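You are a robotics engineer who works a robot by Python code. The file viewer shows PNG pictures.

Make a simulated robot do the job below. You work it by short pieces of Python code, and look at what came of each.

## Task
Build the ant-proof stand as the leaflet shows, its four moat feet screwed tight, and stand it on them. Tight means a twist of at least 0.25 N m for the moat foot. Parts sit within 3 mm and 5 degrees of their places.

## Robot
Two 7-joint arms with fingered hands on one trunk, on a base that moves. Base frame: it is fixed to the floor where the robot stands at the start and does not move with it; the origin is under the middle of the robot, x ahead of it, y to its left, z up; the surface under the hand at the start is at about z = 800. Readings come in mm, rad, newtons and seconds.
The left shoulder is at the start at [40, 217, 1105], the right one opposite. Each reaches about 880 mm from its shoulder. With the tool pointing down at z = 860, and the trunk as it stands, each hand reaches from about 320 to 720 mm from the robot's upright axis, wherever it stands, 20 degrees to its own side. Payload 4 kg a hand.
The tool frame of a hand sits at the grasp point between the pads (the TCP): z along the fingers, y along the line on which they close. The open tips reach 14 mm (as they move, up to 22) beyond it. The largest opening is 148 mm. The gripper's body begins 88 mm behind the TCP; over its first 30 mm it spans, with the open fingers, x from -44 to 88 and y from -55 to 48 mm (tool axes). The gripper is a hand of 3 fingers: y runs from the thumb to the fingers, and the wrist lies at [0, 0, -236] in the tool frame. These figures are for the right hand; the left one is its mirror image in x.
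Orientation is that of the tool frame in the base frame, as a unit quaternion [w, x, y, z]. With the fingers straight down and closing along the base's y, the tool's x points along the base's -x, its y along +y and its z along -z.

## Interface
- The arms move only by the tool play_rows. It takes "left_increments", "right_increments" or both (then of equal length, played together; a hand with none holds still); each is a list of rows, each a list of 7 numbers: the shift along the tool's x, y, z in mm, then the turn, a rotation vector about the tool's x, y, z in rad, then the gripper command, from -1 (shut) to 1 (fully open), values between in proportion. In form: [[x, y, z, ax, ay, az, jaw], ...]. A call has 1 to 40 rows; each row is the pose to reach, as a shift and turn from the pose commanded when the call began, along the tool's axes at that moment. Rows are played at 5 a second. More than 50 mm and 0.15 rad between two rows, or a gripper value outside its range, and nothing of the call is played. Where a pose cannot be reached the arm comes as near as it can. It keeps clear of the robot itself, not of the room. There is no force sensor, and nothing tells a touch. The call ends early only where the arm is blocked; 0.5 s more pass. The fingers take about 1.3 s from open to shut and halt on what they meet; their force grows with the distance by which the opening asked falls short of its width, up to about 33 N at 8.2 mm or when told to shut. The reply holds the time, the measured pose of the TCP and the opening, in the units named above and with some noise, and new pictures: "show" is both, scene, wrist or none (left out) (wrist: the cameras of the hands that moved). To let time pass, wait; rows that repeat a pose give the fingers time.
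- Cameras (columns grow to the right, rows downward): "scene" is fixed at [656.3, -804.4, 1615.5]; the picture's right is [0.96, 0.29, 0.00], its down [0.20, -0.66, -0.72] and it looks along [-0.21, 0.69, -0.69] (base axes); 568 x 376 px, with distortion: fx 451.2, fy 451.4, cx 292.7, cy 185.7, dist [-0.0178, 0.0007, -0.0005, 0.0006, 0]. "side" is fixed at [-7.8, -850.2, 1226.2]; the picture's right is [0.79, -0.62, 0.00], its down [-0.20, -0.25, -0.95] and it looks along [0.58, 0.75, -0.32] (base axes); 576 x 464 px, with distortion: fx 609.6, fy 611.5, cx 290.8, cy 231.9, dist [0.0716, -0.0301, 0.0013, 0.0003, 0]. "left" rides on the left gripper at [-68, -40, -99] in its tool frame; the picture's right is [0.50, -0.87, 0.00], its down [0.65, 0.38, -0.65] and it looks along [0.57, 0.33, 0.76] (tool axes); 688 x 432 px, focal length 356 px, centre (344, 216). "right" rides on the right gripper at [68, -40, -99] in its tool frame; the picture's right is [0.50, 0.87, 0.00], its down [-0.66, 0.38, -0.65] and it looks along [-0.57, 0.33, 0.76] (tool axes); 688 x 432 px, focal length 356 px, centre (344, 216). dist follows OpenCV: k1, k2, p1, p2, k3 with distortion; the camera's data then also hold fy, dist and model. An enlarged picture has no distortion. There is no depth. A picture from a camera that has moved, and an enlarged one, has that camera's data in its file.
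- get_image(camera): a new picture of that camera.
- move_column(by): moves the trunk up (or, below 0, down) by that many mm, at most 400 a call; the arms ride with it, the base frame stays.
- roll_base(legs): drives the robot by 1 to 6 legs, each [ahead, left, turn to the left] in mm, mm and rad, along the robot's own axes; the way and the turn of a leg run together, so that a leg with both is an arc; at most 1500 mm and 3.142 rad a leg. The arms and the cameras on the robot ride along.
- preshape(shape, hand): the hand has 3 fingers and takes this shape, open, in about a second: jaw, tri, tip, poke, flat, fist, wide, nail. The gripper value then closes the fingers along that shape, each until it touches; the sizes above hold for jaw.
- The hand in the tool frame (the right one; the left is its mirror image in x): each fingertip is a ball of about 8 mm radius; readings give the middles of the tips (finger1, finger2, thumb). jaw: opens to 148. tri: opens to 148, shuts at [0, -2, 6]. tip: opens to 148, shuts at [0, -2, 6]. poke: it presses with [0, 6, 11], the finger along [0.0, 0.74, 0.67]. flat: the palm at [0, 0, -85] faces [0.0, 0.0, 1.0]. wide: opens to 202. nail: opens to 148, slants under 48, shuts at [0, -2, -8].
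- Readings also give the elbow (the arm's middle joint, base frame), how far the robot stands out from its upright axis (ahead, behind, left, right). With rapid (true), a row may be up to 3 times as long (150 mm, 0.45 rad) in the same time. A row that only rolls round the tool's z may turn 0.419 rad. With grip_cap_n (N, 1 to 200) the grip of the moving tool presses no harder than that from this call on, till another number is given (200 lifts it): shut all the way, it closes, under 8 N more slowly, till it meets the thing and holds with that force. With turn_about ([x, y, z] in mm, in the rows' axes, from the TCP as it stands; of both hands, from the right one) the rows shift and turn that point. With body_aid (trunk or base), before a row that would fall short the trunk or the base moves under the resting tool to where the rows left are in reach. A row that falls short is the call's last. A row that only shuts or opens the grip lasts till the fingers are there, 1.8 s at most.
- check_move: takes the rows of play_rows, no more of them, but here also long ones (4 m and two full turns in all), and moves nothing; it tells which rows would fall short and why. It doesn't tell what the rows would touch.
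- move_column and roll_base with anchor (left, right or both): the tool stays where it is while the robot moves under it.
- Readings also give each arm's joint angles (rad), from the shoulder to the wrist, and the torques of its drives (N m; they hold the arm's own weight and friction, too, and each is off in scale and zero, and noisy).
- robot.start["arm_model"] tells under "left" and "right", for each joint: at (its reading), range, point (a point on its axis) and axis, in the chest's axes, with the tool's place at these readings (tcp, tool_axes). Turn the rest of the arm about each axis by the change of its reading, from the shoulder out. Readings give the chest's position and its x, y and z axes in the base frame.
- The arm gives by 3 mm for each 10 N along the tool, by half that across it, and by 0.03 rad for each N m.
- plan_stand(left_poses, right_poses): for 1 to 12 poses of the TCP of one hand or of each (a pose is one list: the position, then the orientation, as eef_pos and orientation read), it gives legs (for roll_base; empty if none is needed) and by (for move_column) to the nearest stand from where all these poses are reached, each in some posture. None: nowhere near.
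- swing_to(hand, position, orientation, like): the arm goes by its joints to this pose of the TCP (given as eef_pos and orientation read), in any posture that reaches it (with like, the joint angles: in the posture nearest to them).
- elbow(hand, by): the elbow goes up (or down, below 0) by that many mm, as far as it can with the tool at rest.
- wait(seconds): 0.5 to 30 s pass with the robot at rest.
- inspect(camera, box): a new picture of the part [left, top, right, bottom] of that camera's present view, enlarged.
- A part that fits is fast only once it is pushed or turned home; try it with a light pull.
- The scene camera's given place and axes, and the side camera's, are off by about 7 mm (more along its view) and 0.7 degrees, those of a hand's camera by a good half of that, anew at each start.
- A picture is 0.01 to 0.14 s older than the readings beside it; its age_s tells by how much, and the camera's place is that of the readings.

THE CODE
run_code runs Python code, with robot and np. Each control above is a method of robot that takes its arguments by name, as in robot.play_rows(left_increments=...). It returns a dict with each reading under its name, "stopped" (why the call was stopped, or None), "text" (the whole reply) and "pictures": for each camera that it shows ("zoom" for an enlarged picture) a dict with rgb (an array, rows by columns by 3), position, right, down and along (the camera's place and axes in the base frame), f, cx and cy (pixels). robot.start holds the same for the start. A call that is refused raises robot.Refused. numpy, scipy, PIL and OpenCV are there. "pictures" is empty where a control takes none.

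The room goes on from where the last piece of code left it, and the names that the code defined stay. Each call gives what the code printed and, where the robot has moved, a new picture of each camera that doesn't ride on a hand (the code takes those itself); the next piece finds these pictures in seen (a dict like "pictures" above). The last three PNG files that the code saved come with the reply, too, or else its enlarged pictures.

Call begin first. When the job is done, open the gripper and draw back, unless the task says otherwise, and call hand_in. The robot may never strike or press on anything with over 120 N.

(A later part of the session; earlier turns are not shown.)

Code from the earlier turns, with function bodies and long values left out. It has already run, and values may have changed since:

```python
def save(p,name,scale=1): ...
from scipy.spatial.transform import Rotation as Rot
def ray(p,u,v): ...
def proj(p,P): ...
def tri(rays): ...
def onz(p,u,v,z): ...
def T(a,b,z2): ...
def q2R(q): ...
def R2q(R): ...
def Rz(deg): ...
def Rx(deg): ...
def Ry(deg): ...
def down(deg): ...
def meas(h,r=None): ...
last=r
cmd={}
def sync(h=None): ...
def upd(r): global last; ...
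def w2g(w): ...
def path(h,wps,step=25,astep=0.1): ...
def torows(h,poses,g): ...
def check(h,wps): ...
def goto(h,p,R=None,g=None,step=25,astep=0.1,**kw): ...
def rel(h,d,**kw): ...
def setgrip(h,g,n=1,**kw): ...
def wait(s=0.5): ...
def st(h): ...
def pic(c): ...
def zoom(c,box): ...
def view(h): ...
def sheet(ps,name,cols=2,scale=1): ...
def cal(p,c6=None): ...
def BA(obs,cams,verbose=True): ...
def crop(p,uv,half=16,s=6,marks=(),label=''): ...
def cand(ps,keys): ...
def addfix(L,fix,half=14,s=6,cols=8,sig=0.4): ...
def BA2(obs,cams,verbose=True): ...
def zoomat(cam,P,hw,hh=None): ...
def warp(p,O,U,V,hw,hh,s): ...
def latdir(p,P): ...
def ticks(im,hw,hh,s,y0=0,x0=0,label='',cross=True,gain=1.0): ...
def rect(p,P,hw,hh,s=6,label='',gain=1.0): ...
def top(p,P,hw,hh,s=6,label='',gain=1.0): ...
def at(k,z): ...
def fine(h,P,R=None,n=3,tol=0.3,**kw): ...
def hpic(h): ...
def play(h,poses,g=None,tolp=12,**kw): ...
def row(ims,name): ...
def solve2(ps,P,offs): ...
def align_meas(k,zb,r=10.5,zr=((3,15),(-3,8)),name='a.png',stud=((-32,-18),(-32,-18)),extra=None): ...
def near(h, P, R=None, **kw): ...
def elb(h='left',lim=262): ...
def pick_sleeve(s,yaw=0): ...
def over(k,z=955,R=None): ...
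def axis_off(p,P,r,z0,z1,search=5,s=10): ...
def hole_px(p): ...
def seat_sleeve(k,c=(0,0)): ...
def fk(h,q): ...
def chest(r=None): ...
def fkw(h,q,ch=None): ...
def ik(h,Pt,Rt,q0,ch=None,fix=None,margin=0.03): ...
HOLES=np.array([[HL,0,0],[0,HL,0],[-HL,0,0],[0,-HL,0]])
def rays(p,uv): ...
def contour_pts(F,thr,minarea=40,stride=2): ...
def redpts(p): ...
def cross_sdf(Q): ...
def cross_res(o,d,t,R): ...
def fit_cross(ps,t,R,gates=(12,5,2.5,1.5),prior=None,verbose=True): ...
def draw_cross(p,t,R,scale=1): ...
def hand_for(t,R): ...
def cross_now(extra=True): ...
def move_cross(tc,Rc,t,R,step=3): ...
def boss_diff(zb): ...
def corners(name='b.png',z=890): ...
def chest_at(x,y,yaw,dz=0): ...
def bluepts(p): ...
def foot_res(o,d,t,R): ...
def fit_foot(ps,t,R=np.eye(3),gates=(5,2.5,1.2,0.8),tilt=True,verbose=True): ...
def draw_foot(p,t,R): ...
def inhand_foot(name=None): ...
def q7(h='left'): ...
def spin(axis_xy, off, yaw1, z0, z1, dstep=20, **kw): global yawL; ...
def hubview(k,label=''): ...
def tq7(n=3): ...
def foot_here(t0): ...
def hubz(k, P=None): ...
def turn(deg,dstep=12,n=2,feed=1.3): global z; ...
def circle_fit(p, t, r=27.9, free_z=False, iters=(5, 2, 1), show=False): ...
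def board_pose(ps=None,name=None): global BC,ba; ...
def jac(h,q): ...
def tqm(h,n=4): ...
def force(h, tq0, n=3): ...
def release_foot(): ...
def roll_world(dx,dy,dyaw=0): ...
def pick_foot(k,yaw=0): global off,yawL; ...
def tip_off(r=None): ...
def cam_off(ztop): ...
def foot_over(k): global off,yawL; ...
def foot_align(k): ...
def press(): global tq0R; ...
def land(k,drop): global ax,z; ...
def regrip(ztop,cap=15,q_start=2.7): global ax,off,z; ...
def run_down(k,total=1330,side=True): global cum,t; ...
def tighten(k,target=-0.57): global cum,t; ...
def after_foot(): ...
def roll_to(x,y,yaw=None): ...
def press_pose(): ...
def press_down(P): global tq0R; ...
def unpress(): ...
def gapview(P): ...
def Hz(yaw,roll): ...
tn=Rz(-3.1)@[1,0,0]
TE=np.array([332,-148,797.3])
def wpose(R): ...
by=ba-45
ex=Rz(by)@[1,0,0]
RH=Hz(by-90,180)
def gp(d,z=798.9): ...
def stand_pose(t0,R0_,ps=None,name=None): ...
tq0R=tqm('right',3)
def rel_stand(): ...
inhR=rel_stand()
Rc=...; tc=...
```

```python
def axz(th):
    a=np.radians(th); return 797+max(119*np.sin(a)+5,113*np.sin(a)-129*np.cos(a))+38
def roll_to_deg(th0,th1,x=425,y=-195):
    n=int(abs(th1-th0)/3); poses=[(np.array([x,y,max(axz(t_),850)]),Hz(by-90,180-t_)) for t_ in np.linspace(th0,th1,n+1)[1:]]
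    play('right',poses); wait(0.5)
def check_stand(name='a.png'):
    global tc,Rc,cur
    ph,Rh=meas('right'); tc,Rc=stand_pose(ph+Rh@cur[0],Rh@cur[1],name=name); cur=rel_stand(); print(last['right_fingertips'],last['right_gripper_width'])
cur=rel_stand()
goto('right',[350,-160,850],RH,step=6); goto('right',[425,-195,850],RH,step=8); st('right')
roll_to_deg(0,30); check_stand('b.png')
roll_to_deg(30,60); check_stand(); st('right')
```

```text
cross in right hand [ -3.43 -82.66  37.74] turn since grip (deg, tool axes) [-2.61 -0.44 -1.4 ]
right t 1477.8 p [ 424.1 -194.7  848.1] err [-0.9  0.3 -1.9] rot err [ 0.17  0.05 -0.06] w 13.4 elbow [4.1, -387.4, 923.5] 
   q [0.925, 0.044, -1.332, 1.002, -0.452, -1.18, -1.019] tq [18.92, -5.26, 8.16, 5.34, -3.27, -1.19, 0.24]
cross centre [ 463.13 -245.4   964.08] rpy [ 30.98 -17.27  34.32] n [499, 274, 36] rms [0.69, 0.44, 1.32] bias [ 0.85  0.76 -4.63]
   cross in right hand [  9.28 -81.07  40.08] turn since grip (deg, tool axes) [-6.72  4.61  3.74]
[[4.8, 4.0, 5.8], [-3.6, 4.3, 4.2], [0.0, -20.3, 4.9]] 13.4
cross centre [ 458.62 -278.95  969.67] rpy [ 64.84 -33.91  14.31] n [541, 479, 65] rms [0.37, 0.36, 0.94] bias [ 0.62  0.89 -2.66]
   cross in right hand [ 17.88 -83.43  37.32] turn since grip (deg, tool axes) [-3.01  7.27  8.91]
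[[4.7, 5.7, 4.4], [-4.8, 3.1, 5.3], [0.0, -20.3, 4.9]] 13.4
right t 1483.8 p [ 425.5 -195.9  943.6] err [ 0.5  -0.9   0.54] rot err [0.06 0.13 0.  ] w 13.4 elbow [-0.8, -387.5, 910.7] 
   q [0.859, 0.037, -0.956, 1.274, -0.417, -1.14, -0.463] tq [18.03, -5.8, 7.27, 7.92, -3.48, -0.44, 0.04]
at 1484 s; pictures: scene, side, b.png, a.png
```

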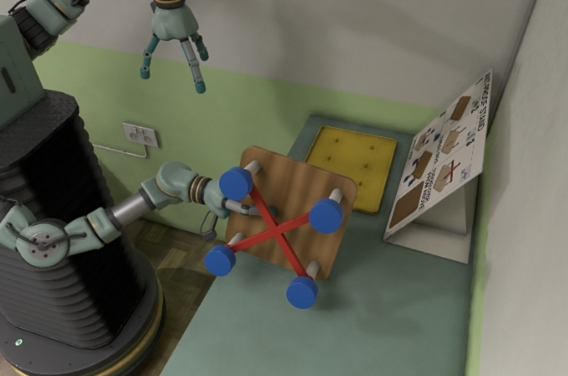

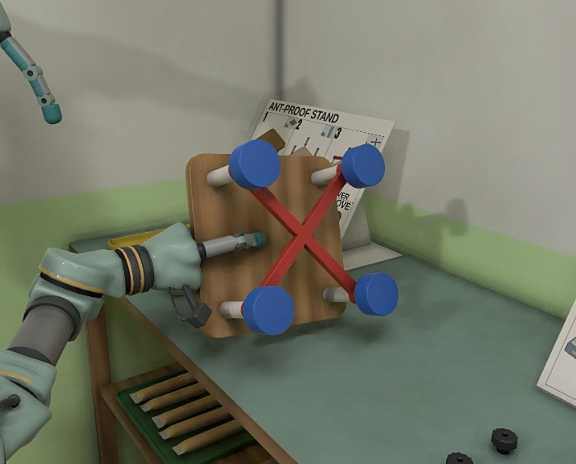

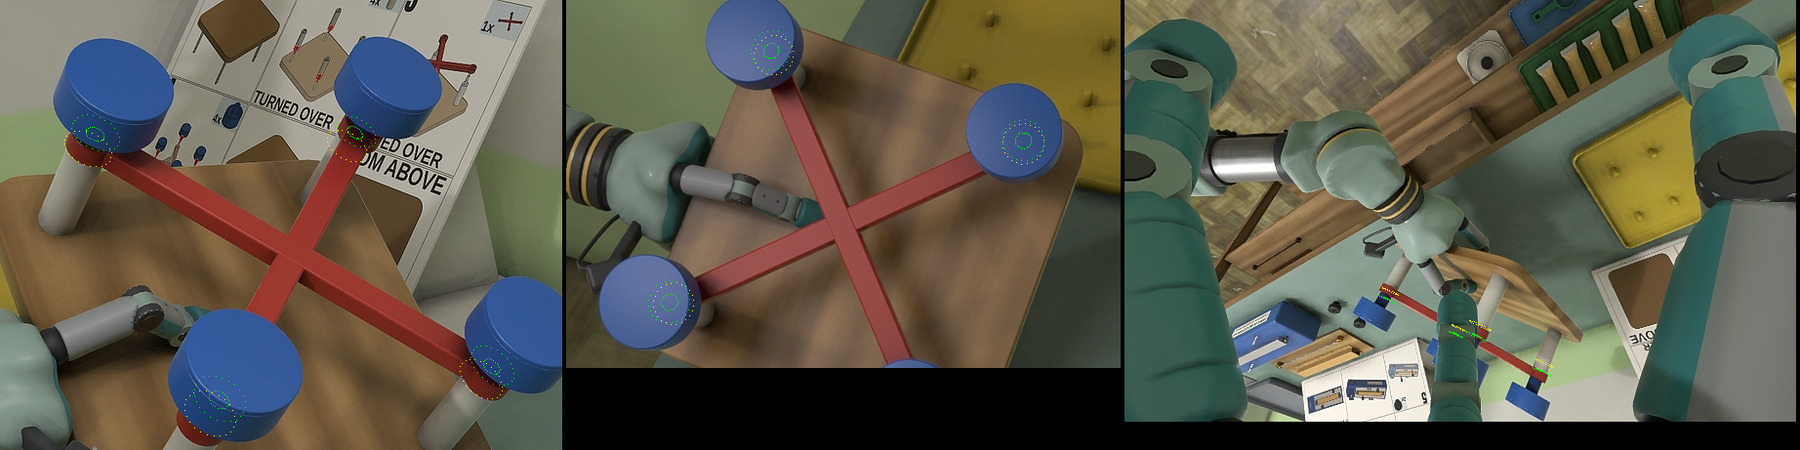

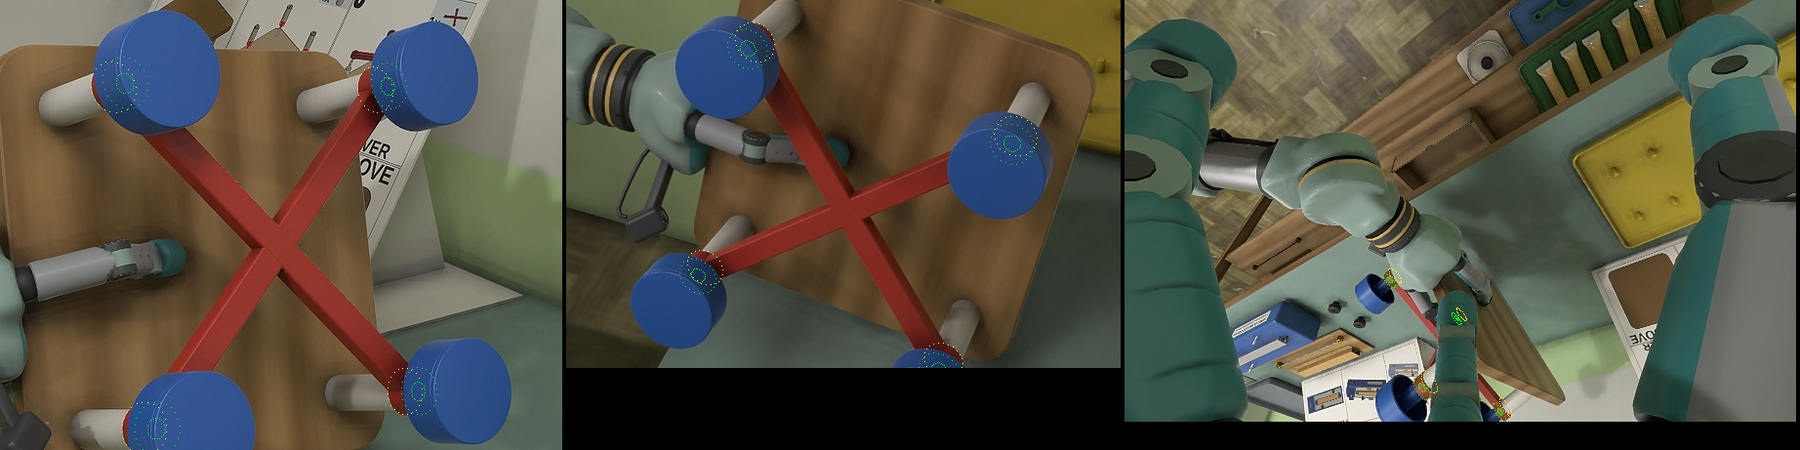

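```python
def axz(th):
    return 797+max(max(119*np.sin(a)+5,113*np.sin(a)-129*np.cos(a)) for a in np.radians([th,min(th+14,180)]))+50
rel('right',[0,0,axz(60)-cmd['right'][0][2]],step=6)
roll_to_deg(60,90); check_stand('b.png')
if abs(cur[0][2]-37)<12 and abs(cur[0][0])<32:
    roll_to_deg(90,120); check_stand(); st('right')
```

```text
cross centre [ 457.7  -282.92  971.06] rpy [101.05 -37.06  -7.92] n [521, 500, 28] rms [0.44, 0.51, 0.62] bias [ 0.45  0.14 -0.48]
   cross in right hand [ 17.11 -85.05  36.16] turn since grip (deg, tool axes) [-2.06  7.8   8.43]
[[3.6, 4.3, 4.5], [-4.8, 3.1, 5.3], [0.0, -20.3, 4.9]] 13.7
cross centre [ 459.76 -261.85  958.39] rpy [134.69 -27.21 -25.63] n [408, 48, 29] rms [0.51, 0.86, 0.78] bias [ 0.4  -3.42  1.99]
   cross in right hand [ 19.77 -84.58  38.84] turn since grip (deg, tool axes) [-2.25 10.43  8.39]
[[4.8, 4.5, 5.4], [-4.8, 3.1, 5.3], [0.0, -20.3, 4.9]] 13.8
right t 1491.0 p [ 424.4 -196.4 1017.7] err [-0.6 -1.4 -0.2] rot err [-0.01 -0.14 -0.25] w 13.8 elbow [-16.4, -340.6, 903.5] 
   q [0.794, -0.119, -0.586, 1.4, -0.419, -1.049, 0.101] tq [18.22, -7.46, 3.26, 9.74, -2.53, 0.51, 0.02]
at 1491 s; pictures: scene, side, b.png, a.png
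```

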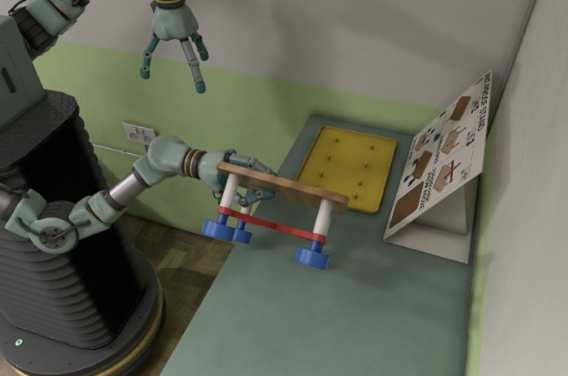

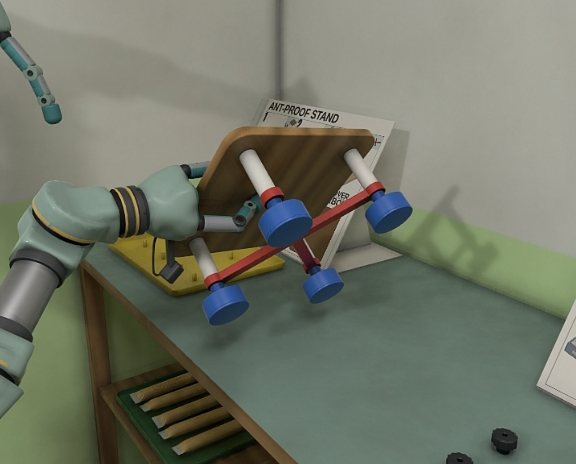

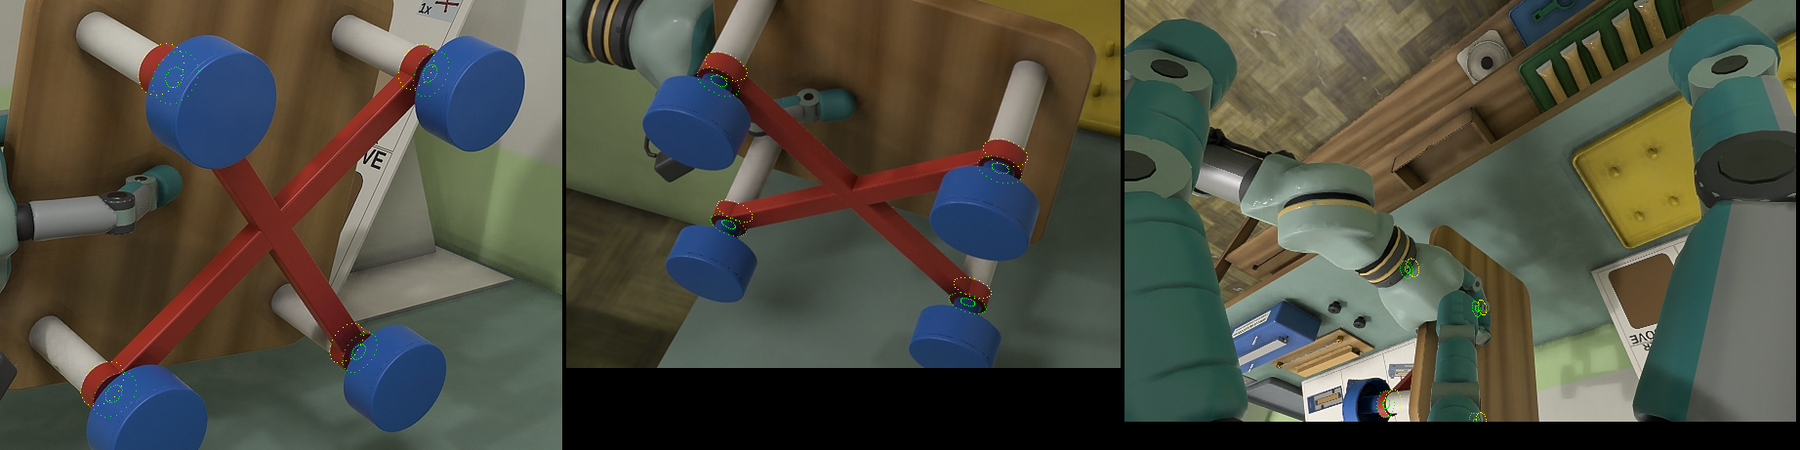

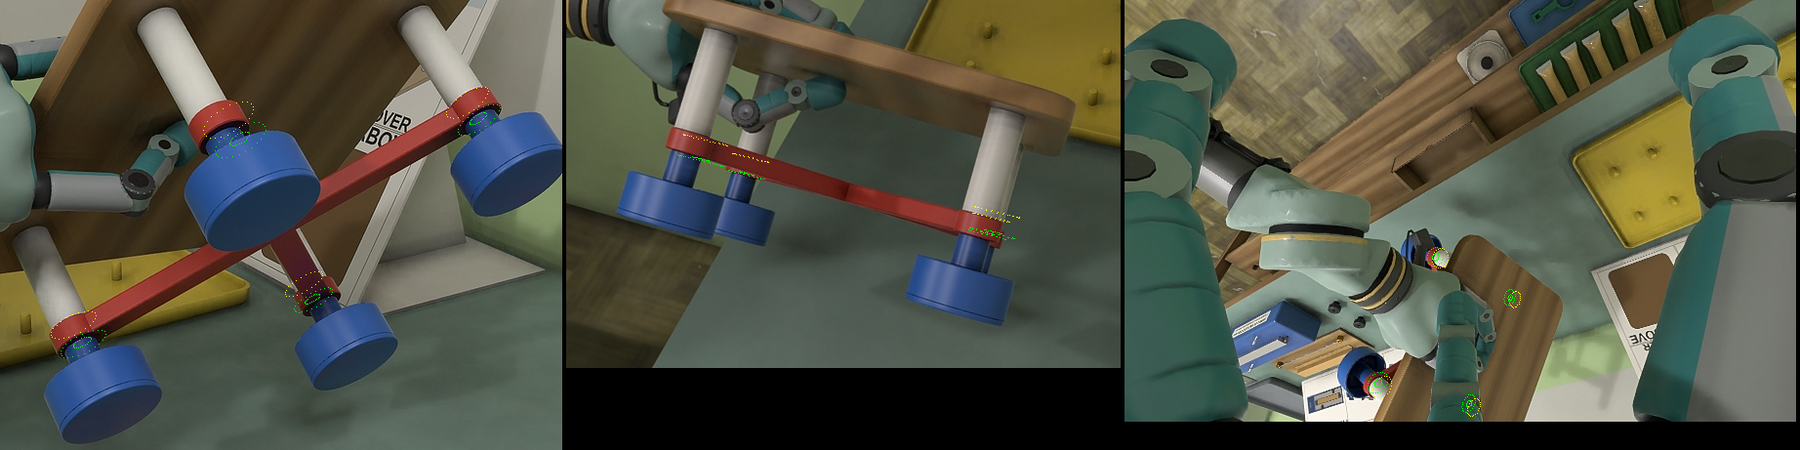

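```python
st('right'); st('left')
a=robot.get_image(camera='scene'); b=robot.get_image(camera='side')
from PIL import Image
Image.fromarray(np.hstack([np.pad(a['pictures']['scene']['rgb'],((0,88),(0,0),(0,0))), b['pictures']['side']['rgb']])).save('a.png')
```

```text
right t 1491.0 p [ 424.4 -196.4 1017.7] err [-0.6 -1.4 -0.2] rot err [-0.01 -0.14 -0.25] w 13.8 elbow [-16.4, -340.6, 903.5] 
   q [0.794, -0.119, -0.586, 1.4, -0.419, -1.049, 0.101] tq [18.22, -7.46, 3.26, 9.74, -2.53, 0.51, 0.02]
left t 1491.0 p [ 159.8  -13.5 1121. ] err [ 2.4  2.3 -1.2] rot err [0.01 0.11 0.  ] w 146.9 elbow [-25.6, 198.3, 1329.0] 
   q [2.224, 0.552, -1.871, 1.592, -1.686, 1.99, 1.752] tq [17.19, -3.53, 5.77, -1.84, -0.11, -0.09, -0.08]
at 1491 s; pictures: a.png
```

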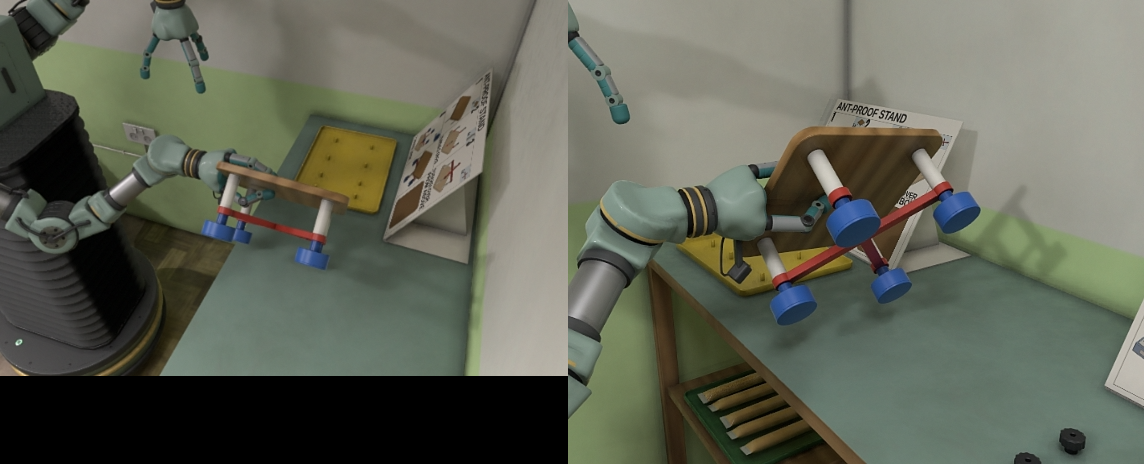

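```python
print([round(axz(t)) for t in (120,135,150,165,172,180)])
roll_to_deg(120,150); st('right'); check_stand()
print(np.round(tc,1)); print(np.round(Rc,3)); print(np.round(cur[0],1))
```

```text
[1018, 1018, 1015, 1001, 990, 976]
right t 1494.0 p [ 425.2 -194.8 1015.4] err [0.2  0.2  0.18] rot err [-0.01  0.14 -0.03] w 13.6 elbow [-32.5, -306.9, 894.3] 
   q [0.73, -0.229, -0.41, 1.4, -0.499, -0.92, 0.419] tq [18.02, -9.72, 0.84, 10.52, -1.94, 0.88, 0.18]
cross centre [ 450.23 -231.61  936.84] rpy [166.29 -14.04 -38.4 ] n [215, 138, 27] rms [0.78, 0.46, 0.7] bias [-5.65 -6.78 -0.06]
   cross in right hand [  8.58 -85.7   27.12] turn since grip (deg, tool axes) [-3.99  7.11 10.32]
[[4.8, 4.5, 5.4], [-4.4, 2.4, 4.9], [0.0, -20.3, 4.9]] 13.6
[ 450.2 -231.6  936.8]
[[ 0.76 -0.65  0.04]
 [-0.6  -0.73 -0.33]
 [ 0.24  0.23 -0.94]]
[  8.6 -85.7  27.1]
at 1494 s; pictures: scene, side, a.png
```

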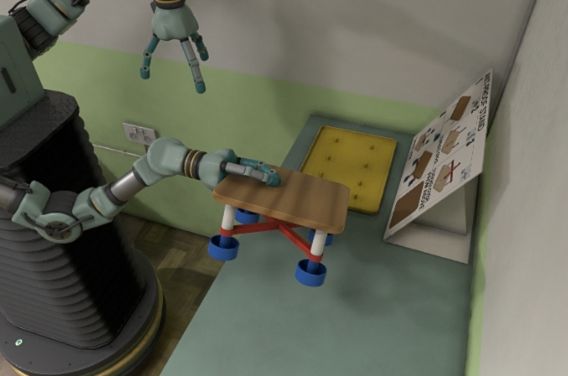

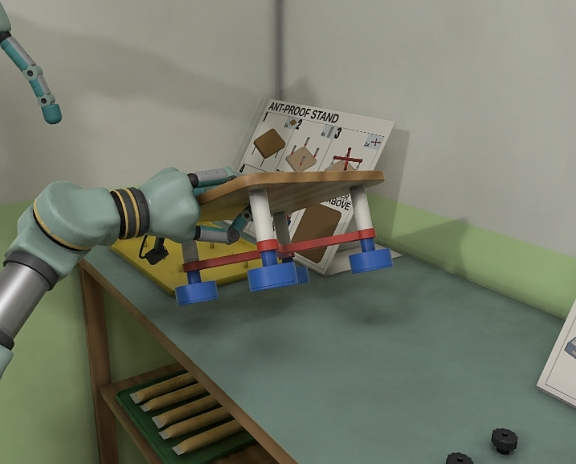

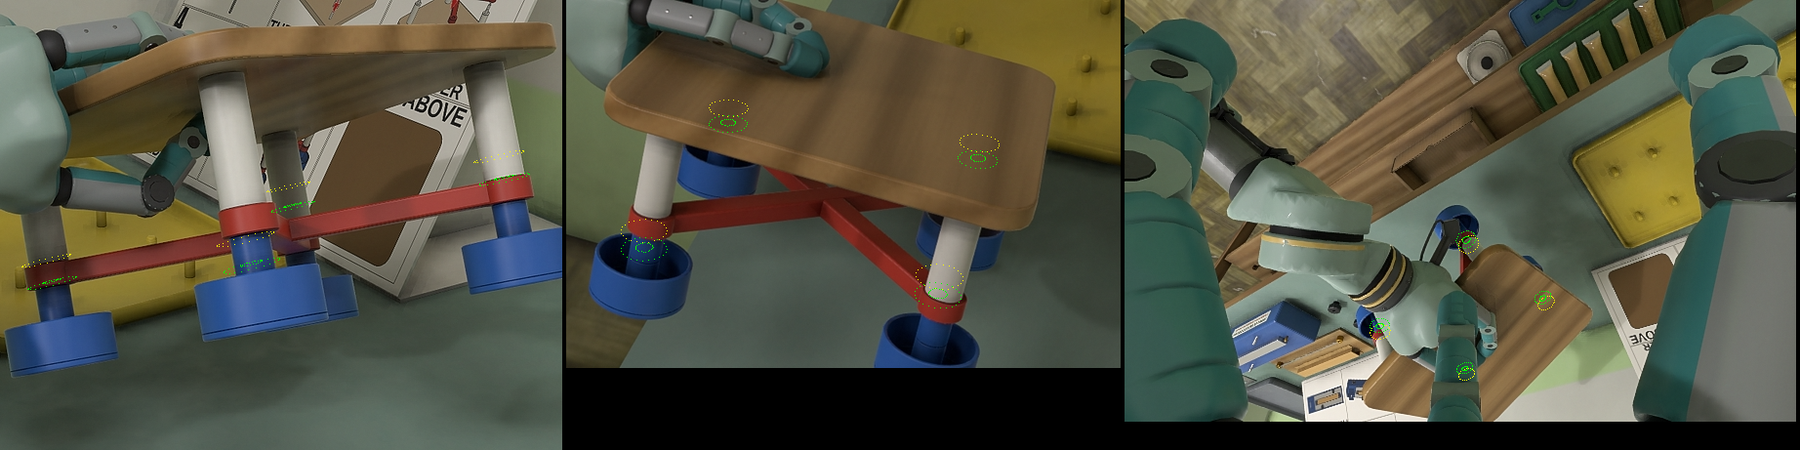

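```python
import cv2
from scipy.optimize import least_squares
from scipy.spatial import ConvexHull
from PIL import ImageDraw
print(np.round(HOLES,1))
def bluemask(rgb):
    r,g,b=[rgb[...,i].astype(float) for i in range(3)]
    m=((b>1.22*g)&(b>1.5*r)&(b>40)).astype(np.uint8)
    m=cv2.morphologyEx(m,cv2.MORPH_OPEN,np.ones((3,3),np.uint8)); m=cv2.morphologyEx(m,cv2.MORPH_CLOSE,np.ones((3,3),np.uint8))
    return m
ang=np.linspace(0,2*np.pi,48,endpoint=False)
def cups(t,R,hc=22.,rr=28.):
    out=[]
    for H in HOLES:
        c=np.array([H[0],H[1],0.])
        pts=np.vstack([np.c_[c[0]+rr*np.cos(ang),c[1]+rr*np.sin(ang),np.full(48,z)] for z in (42.3,42.3-hc)])
        out.append(t+pts@R.T)
    return out
def sd_hull(uv,P):
    eq=ConvexHull(uv).equations
    return (P@eq[:,:2].T+eq[:,2]).max(1)
def fit_feet(ps,t0,R0,hc=22.,name='a.png',scales=(15,6,3,1.5),fit_h=False):
    data=[]
    for p in ps:
        m=bluemask(p['rgb']); cs,_=cv2.findContours(m,cv2.RETR_EXTERNAL,cv2.CHAIN_APPROX_NONE)
        P=np.vstack([c[:,0,:] for c in cs if cv2.contourArea(c)>150]).astype(float)[::2]
        H_,W_=m.shape; P=P[(P[:,0]>2)&(P[:,1]>2)&(P[:,0]<W_-3)&(P[:,1]<H_-3)]
        data.append((cal(p),P))
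    def res(x):
        t=t0+x[:3]; R=Rot.from_rotvec(x[3:6]/100).as_matrix()@R0; h_=hc+(x[6] if fit_h else 0)
        C=cups(t,R,h_); out=[]
        for q,P in data:
            d=np.min([sd_hull(np.array(proj(q,c)),P) for c in C],0)+0.5
            out.append(d)
        return np.concatenate(out+[[x[6]*0.01]])
    x=np.zeros(7)
    for s in scales: x=least_squares(res,x,loss='cauchy',f_scale=s,diff_step=None,x_scale=1.).x
    t=t0+x[:3]; R=Rot.from_rotvec(x[3:6]/100).as_matrix()@R0; h_=hc+(x[6] if fit_h else 0)
    r=res(x); print('feet fit inl',int((abs(r)<1.5).sum()),'of',len(r),'rms',round(float(np.sqrt(np.mean(r[abs(r)<2.5]**2))),2),'hc',round(h_,1))
    ims=[]
    for p,(q,P) in zip(ps,data):
        I=Image.fromarray(p['rgb']).copy(); D=ImageDraw.Draw(I)
        for c in cups(t,R,h_):
            for u,v in proj(q,c): D.point((u,v),fill=(255,255,0))
        ims.append(np.asarray(I))
    if name: row(ims,name)
    F=np.array([t+R@np.array([H[0],H[1],42.3]) for H in HOLES])
    print('centre',np.round(t,1),'axis',np.round(R[:,2],3)); print('feet',np.round(F,1).tolist())
    return t,R
ps=[zoomat('side',tc,150,100),zoomat('scene',tc,160,140)]
ph,Rh=meas('right')
tf,Rf=fit_feet(ps,ph+Rh@np.array([18,-85,37.]),Rc,fit_h=True)
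print(np.round(Rh.T@(tf-ph),1), np.round(Rh.T@Rf[:,2],3))
```

```text
[[ 120.3    0.     0. ]
 [   0.   120.3    0. ]
 [-120.3    0.     0. ]
 [   0.  -120.3    0. ]]
feet fit inl 625 of 1052 rms 0.75 hc 24.4
centre [ 450.3 -233.2  930.1] axis [-0.1  -0.43 -0.9 ]
feet [[538.5, -324.2, 916.0], [370.1, -332.0, 939.2], [353.2, -178.2, 868.2], [521.6, -170.4, 845.0]]
[ 10.6 -92.3  27.3] [ 0.08 -0.99 -0.08]
at 1494 s; pictures: a.png
```

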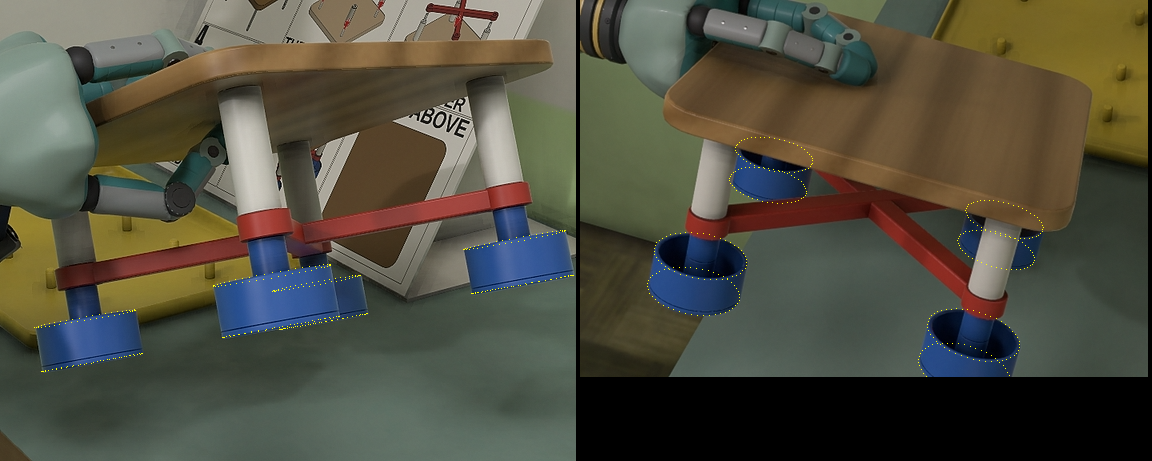

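```python
curF=(Rh.T@(tf-ph),Rh.T@Rf)
poses=[(np.array([425,-195,z_]),Hz(by-90,180-t_)) for t_,z_ in zip(np.linspace(150,174,9)[1:],np.linspace(1015,1000,9)[1:])]
play('right',poses); wait(0.5); st('right')
def feet_now(name='a.png'):
    global tf,Rf,curF
    ph,Rh=meas('right'); t0=ph+Rh@curF[0]
    ps=[zoomat('side',t0,175,110),zoomat('scene',t0-np.array([0,0,15]),180,170)]
    tf,Rf=fit_feet(ps,t0,Rh@curF[1],hc=24.4,name=name)
    curF=(Rh.T@(tf-ph),Rh.T@Rf); print('in hand',np.round(curF[0],1),np.round(curF[1][:,2],3), last['right_gripper_width'])
feet_now()
```

```text
right t 1496.7 p [ 424.7 -196.1  999.6] err [-0.3 -1.1 -0.4] rot err [-0.13  0.13 -0.07] w 13.9 elbow [-42.0, -301.4, 890.6] 
   q [0.703, -0.241, -0.387, 1.379, -0.557, -0.864, 0.838] tq [17.91, -9.48, 0.11, 10.6, -1.82, 0.95, 0.25]
feet fit inl 448 of 921 rms 0.67 hc 24.4
centre [ 449.1 -201.2  906.9] axis [-0.12 -0.07 -0.99]
feet [[535.0, -283.0, 859.8], [366.6, -295.0, 881.1], [353.1, -125.7, 870.2], [521.5, -113.7, 848.9]]
in hand [  6.1 -92.5  24.9] [ 0.03 -0.99 -0.11] 13.9
at 1497 s; pictures: scene, side, a.png
```

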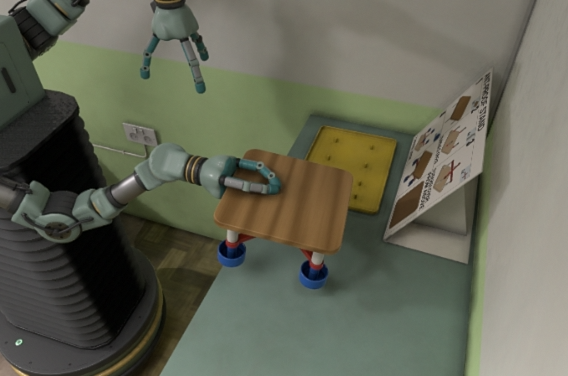

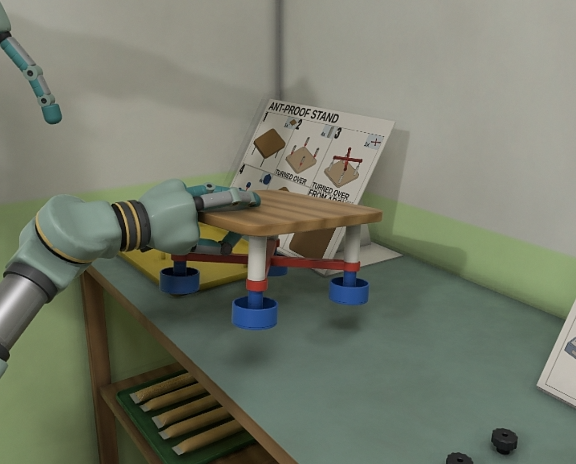

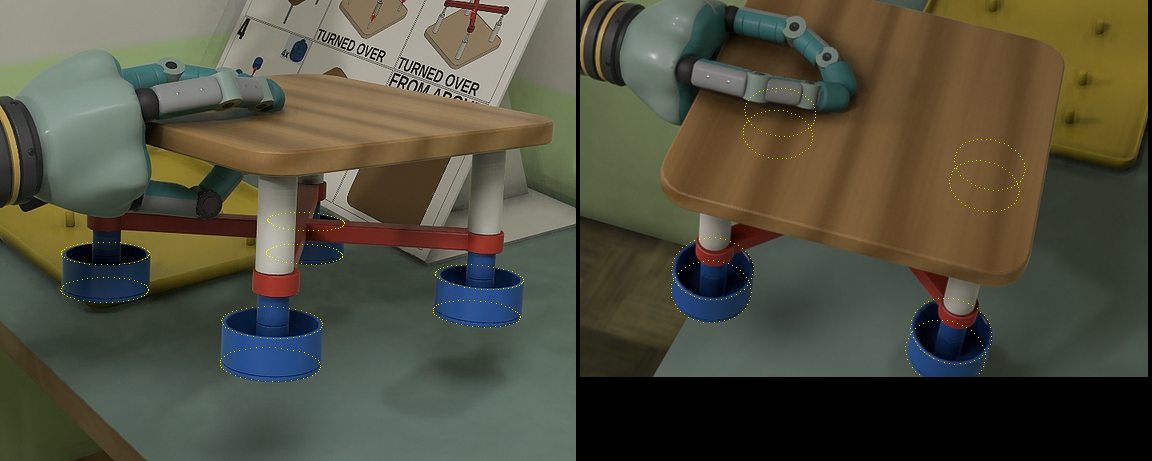

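```python
def level_to(cxy,zfeet):
    ph,Rh=meas('right'); a=Rf[:,2]; v=np.cross(a,[0,0,-1.]); Rcor=Rot.from_rotvec(v/np.linalg.norm(v)*np.arcsin(np.linalg.norm(v))).as_matrix()
    Rn=Rcor@cmd['right'][1]; c=np.array([cxy[0],cxy[1],zfeet+42.3])
    pn=c-Rcor@Rh@curF[0]
    return pn,Rn
pn,Rn=level_to((490,-200),797.3+45); print(np.round(pn,1)); print(np.round(Rn,3))
print(check('right',[(pn,Rn),(pn-np.array([0,0,50]),Rn),(pn-np.array([130,0,50]),Rn)]))
```

```text
[ 454.6 -201.6  973.8]
[[ 0.06 -0.12  0.99]
 [ 1.    0.03 -0.06]
 [-0.03  0.99  0.12]]
every row is in reach
right fingertips at the last pose, as now bent (base frame): [[329.0, -198.0, 927.0], [328.0, -207.0, 927.0], [331.0, -203.0, 904.0]]
at 1497 s; pictures: scene, side
```

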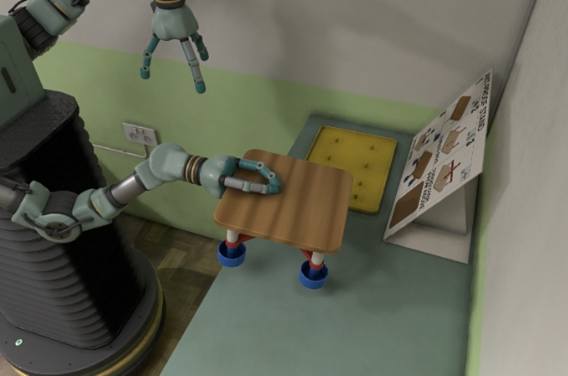

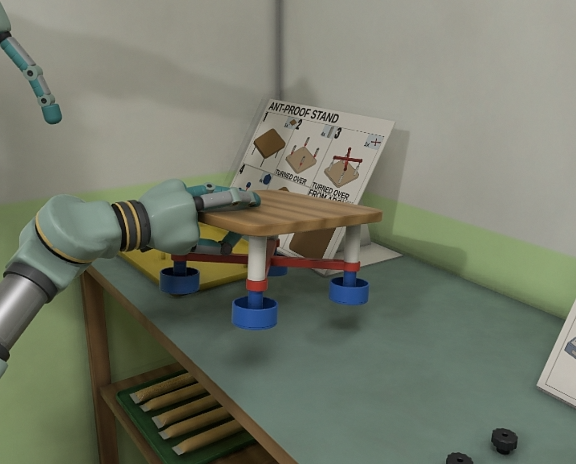

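```python
goto('right',pn,Rn,step=5,astep=0.02); wait(0.5); st('right'); feet_now()
```

```text
right t 1499.6 p [ 456.  -201.4  972.5] err [ 1.42  0.17 -1.32] rot err [ 0.11 -0.02  0.  ] w 14.0 elbow [-34.5, -303.6, 896.4] 
   q [0.737, -0.237, -0.356, 1.114, -1.044, -0.6, 1.295] tq [18.42, -8.05, -0.2, 11.12, -1.84, 0.39, 0.22]
feet fit inl 451 of 839 rms 0.65 hc 24.4
centre [ 489.6 -202.2  884. ] axis [-0.01 -0.02 -1.  ]
feet [[579.4, -282.5, 842.0], [409.6, -293.4, 844.5], [398.7, -123.6, 841.3], [568.5, -112.7, 838.9]]
in hand [  3.2 -91.8  23.1] [ 0.   -0.99 -0.13] 14.0
at 1500 s; pictures: scene, side, a.png
```

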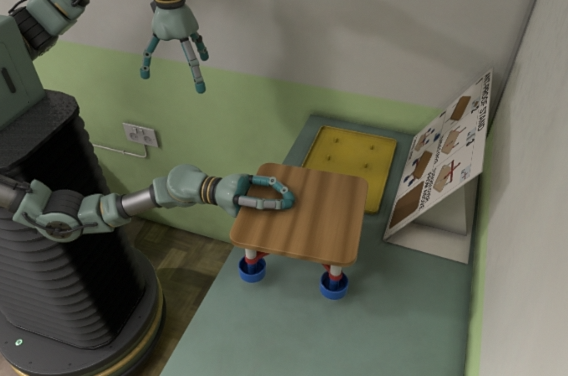

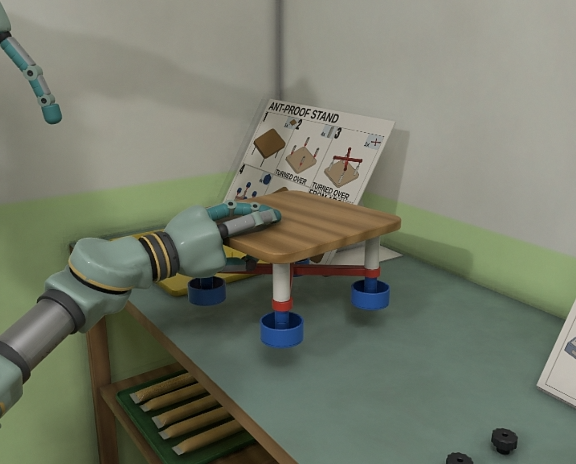

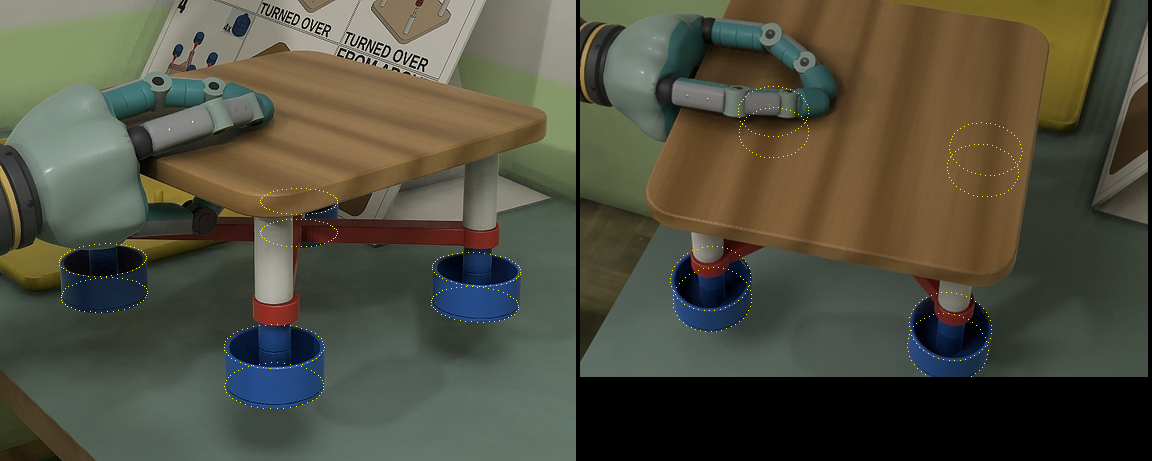

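```python
pn,Rn=level_to((490,-200),797.3+14)
goto('right',pn,Rn,step=4,astep=0.01); wait(0.5); st('right'); feet_now()
rel('right',[0,0,-2],step=2); tq0R=tqm('right',4)
for k in range(10):
    rel('right',[0,0,-2],step=1); F=force('right',tq0R,3); p,_=meas('right')
    print(k,round(cmd['right'][0][2],1),np.round(p,1),np.round(F,1),last['right_gripper_width'])
    if F[2]<-7: break
```

```text
right t 1503.0 p [ 454.  -201.9  943. ] err [-1.2  -1.01  1.32] rot err [-0.17  0.2   0.12] w 14.0 elbow [-37.8, -310.0, 889.0] 
   q [0.719, -0.227, -0.379, 1.03, -1.243, -0.581, 1.538] tq [18.12, -8.31, 0.14, 11.02, -1.87, -0.08, 0.21]
feet fit inl 438 of 812 rms 0.75 hc 24.4
centre [ 489.8 -202.1  853.6] axis [-0.01  0.01 -1.  ]
feet [[579.8, -281.2, 810.0], [410.0, -292.0, 810.8], [399.2, -122.1, 812.6], [569.1, -111.4, 811.8]]
in hand [  2.5 -93.2  24.2] [ 0.02 -0.99 -0.13] 14.0
0 937.7 [ 454.8 -201.   938.2] [ 0.3 -0.2  0.3] 14.0
1 935.7 [ 453.9 -201.7  936. ] [ 0.3 -0.4 -0. ] 14.0
2 933.7 [ 453.8 -201.   932.9] [-0.  -0.4  0.2] 14.0
3 931.7 [ 454.8 -201.8  931.2] [ 0.5 -0.5  0.1] 14.0
4 929.7 [ 456.4 -200.5  928.9] [-1.  -0.7  0. ] 14.0
5 927.7 [ 453.3 -201.   930.4] [ 3.4 -0.8 -6. ] 14.0
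6 925.7 [ 453.3 -201.   930.1] [  7.   -1.3 -10.6] 14.3
at 1521 s; pictures: scene, side, a.png
```

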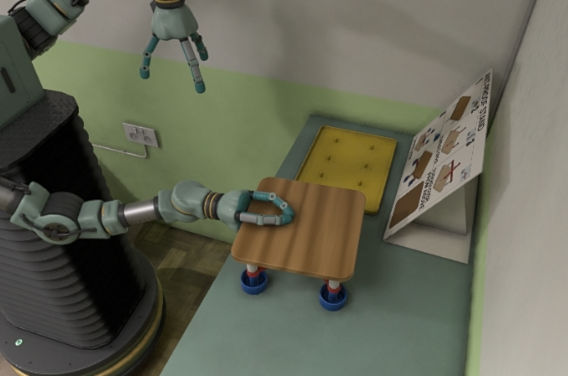

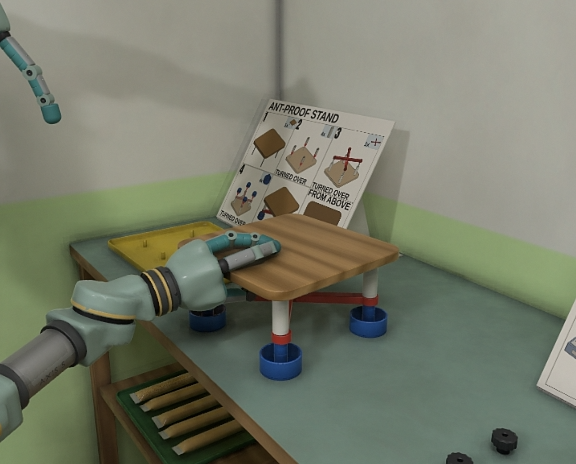

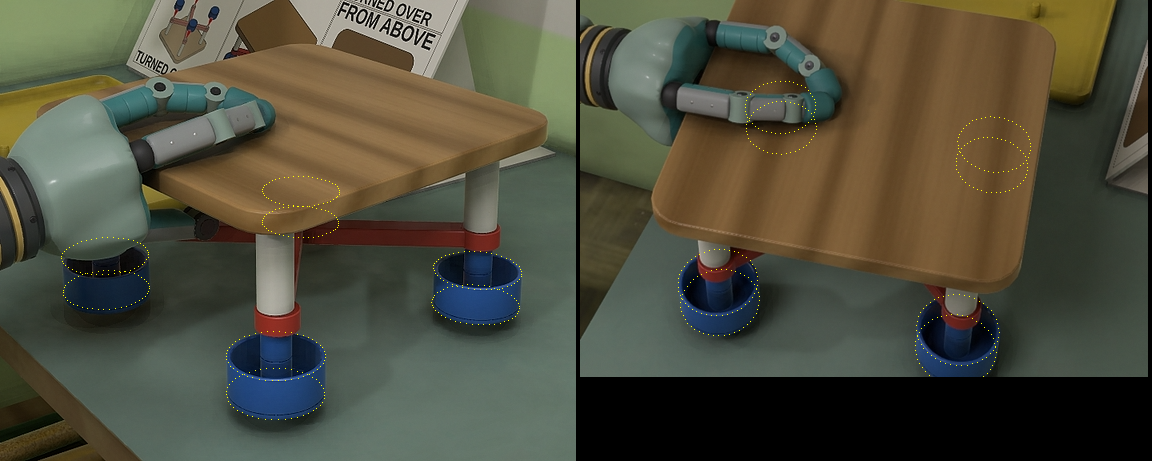

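```python
setgrip('right',w2g(26),n=4); print(last['right_fingertips'],last['right_gripper_width'],np.round(force('right',tq0R,2),1))
setgrip('right',w2g(44),n=4); print(last['right_fingertips'],last['right_gripper_width'],np.round(force('right',tq0R,2),1))
rel('right',[-2,0,3],step=1.5); print(np.round(force('right',tq0R,2),1)); st('right')
feet_now('b.png')
row([zoomat('side',[440,-200,900],130,80),hpic('right')],'a.png')
```

```text
[[15.1, 9.1, 2.6], [-12.8, 9.2, 4.4], [0.0, -19.9, 5.8]] 25.0 [  7.4  -0.8 -10.4]
[[26.4, 14.8, 6.4], [-26.0, 15.1, 6.2], [0.4, -29.8, 6.0]] 43.5 [  7.1  -1.  -11.1]
[  8.5  -1.  -10.1]
right t 1529.5 p [ 452.4 -200.7  928.7] err [-0.8   0.19  0.02] rot err [0.24 0.36 0.09] w 43.2 elbow [-37.9, -307.3, 891.4] 
   q [0.717, -0.223, -0.394, 0.986, -1.302, -0.586, 1.628] tq [13.24, -6.27, 1.12, 5.2, -0.39, -0.24, 0.21]
feet fit inl 349 of 816 rms 1.02 hc 24.4
centre [ 490.  -202.8  846. ] axis [-0.01  0.07 -1.  ]
feet [[579.6, -279.8, 797.9], [409.7, -289.8, 798.5], [399.7, -120.2, 809.8], [569.6, -110.2, 809.1]]
in hand [  0.1 -86.6  27.3] [ 0.07 -0.99 -0.13] 43.2
at 1529 s; pictures: scene, side, b.png, a.png
```

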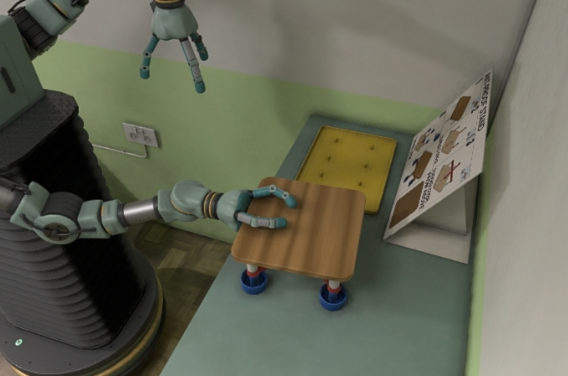

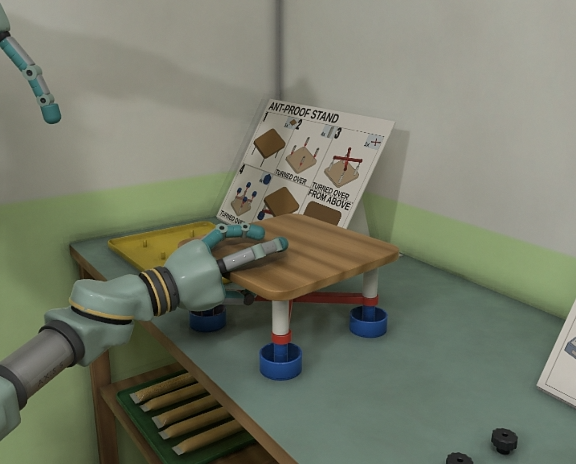

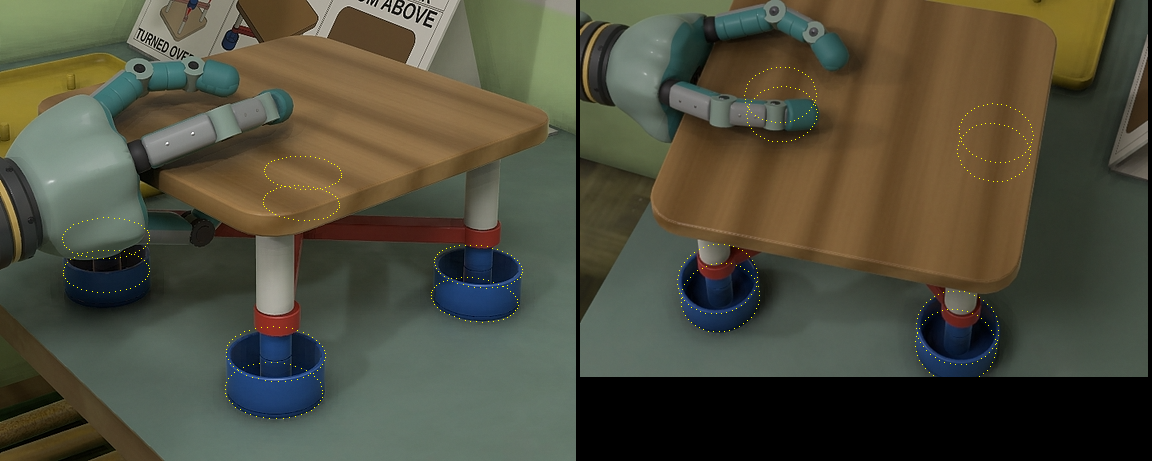

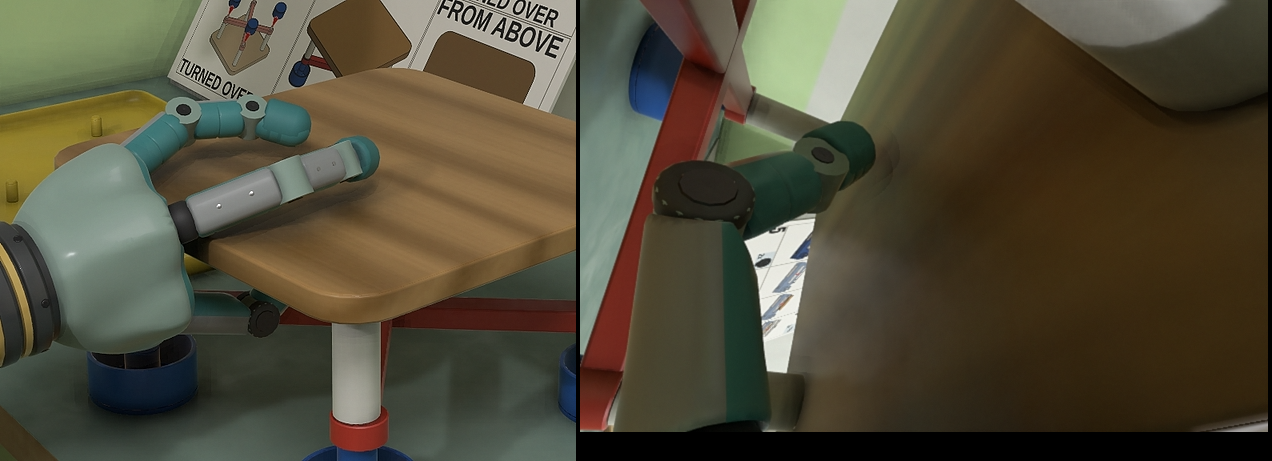

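```python
tq1=tqm('right',3)
rel('right',[-25,0.5,0],step=3); F=force('right',tq1,2); print(np.round(F,1))
if np.linalg.norm(F)<6:
    rel('right',[-105,2,0],step=6); print(np.round(force('right',tq1,2),1))
st('right')
row([zoomat('side',[430,-200,880],190,110),hpic('right')],'a.png')
```

```text
[-3.8  1.   1.1]
[-2.4 -0.2  1. ]
right t 1540.5 p [ 320.9 -200.   928.4] err [-2.3  -1.61 -0.28] rot err [-0.    0.14  0.18] w 43.4 elbow [-103.5, -376.1, 820.2] 
   q [0.464, -0.014, -0.738, 1.616, -0.815, -1.021, 1.44] tq [10.91, -5.83, 2.69, 6.16, -0.86, -0.1, 0.26]
at 1540 s; pictures: scene, side, a.png
```

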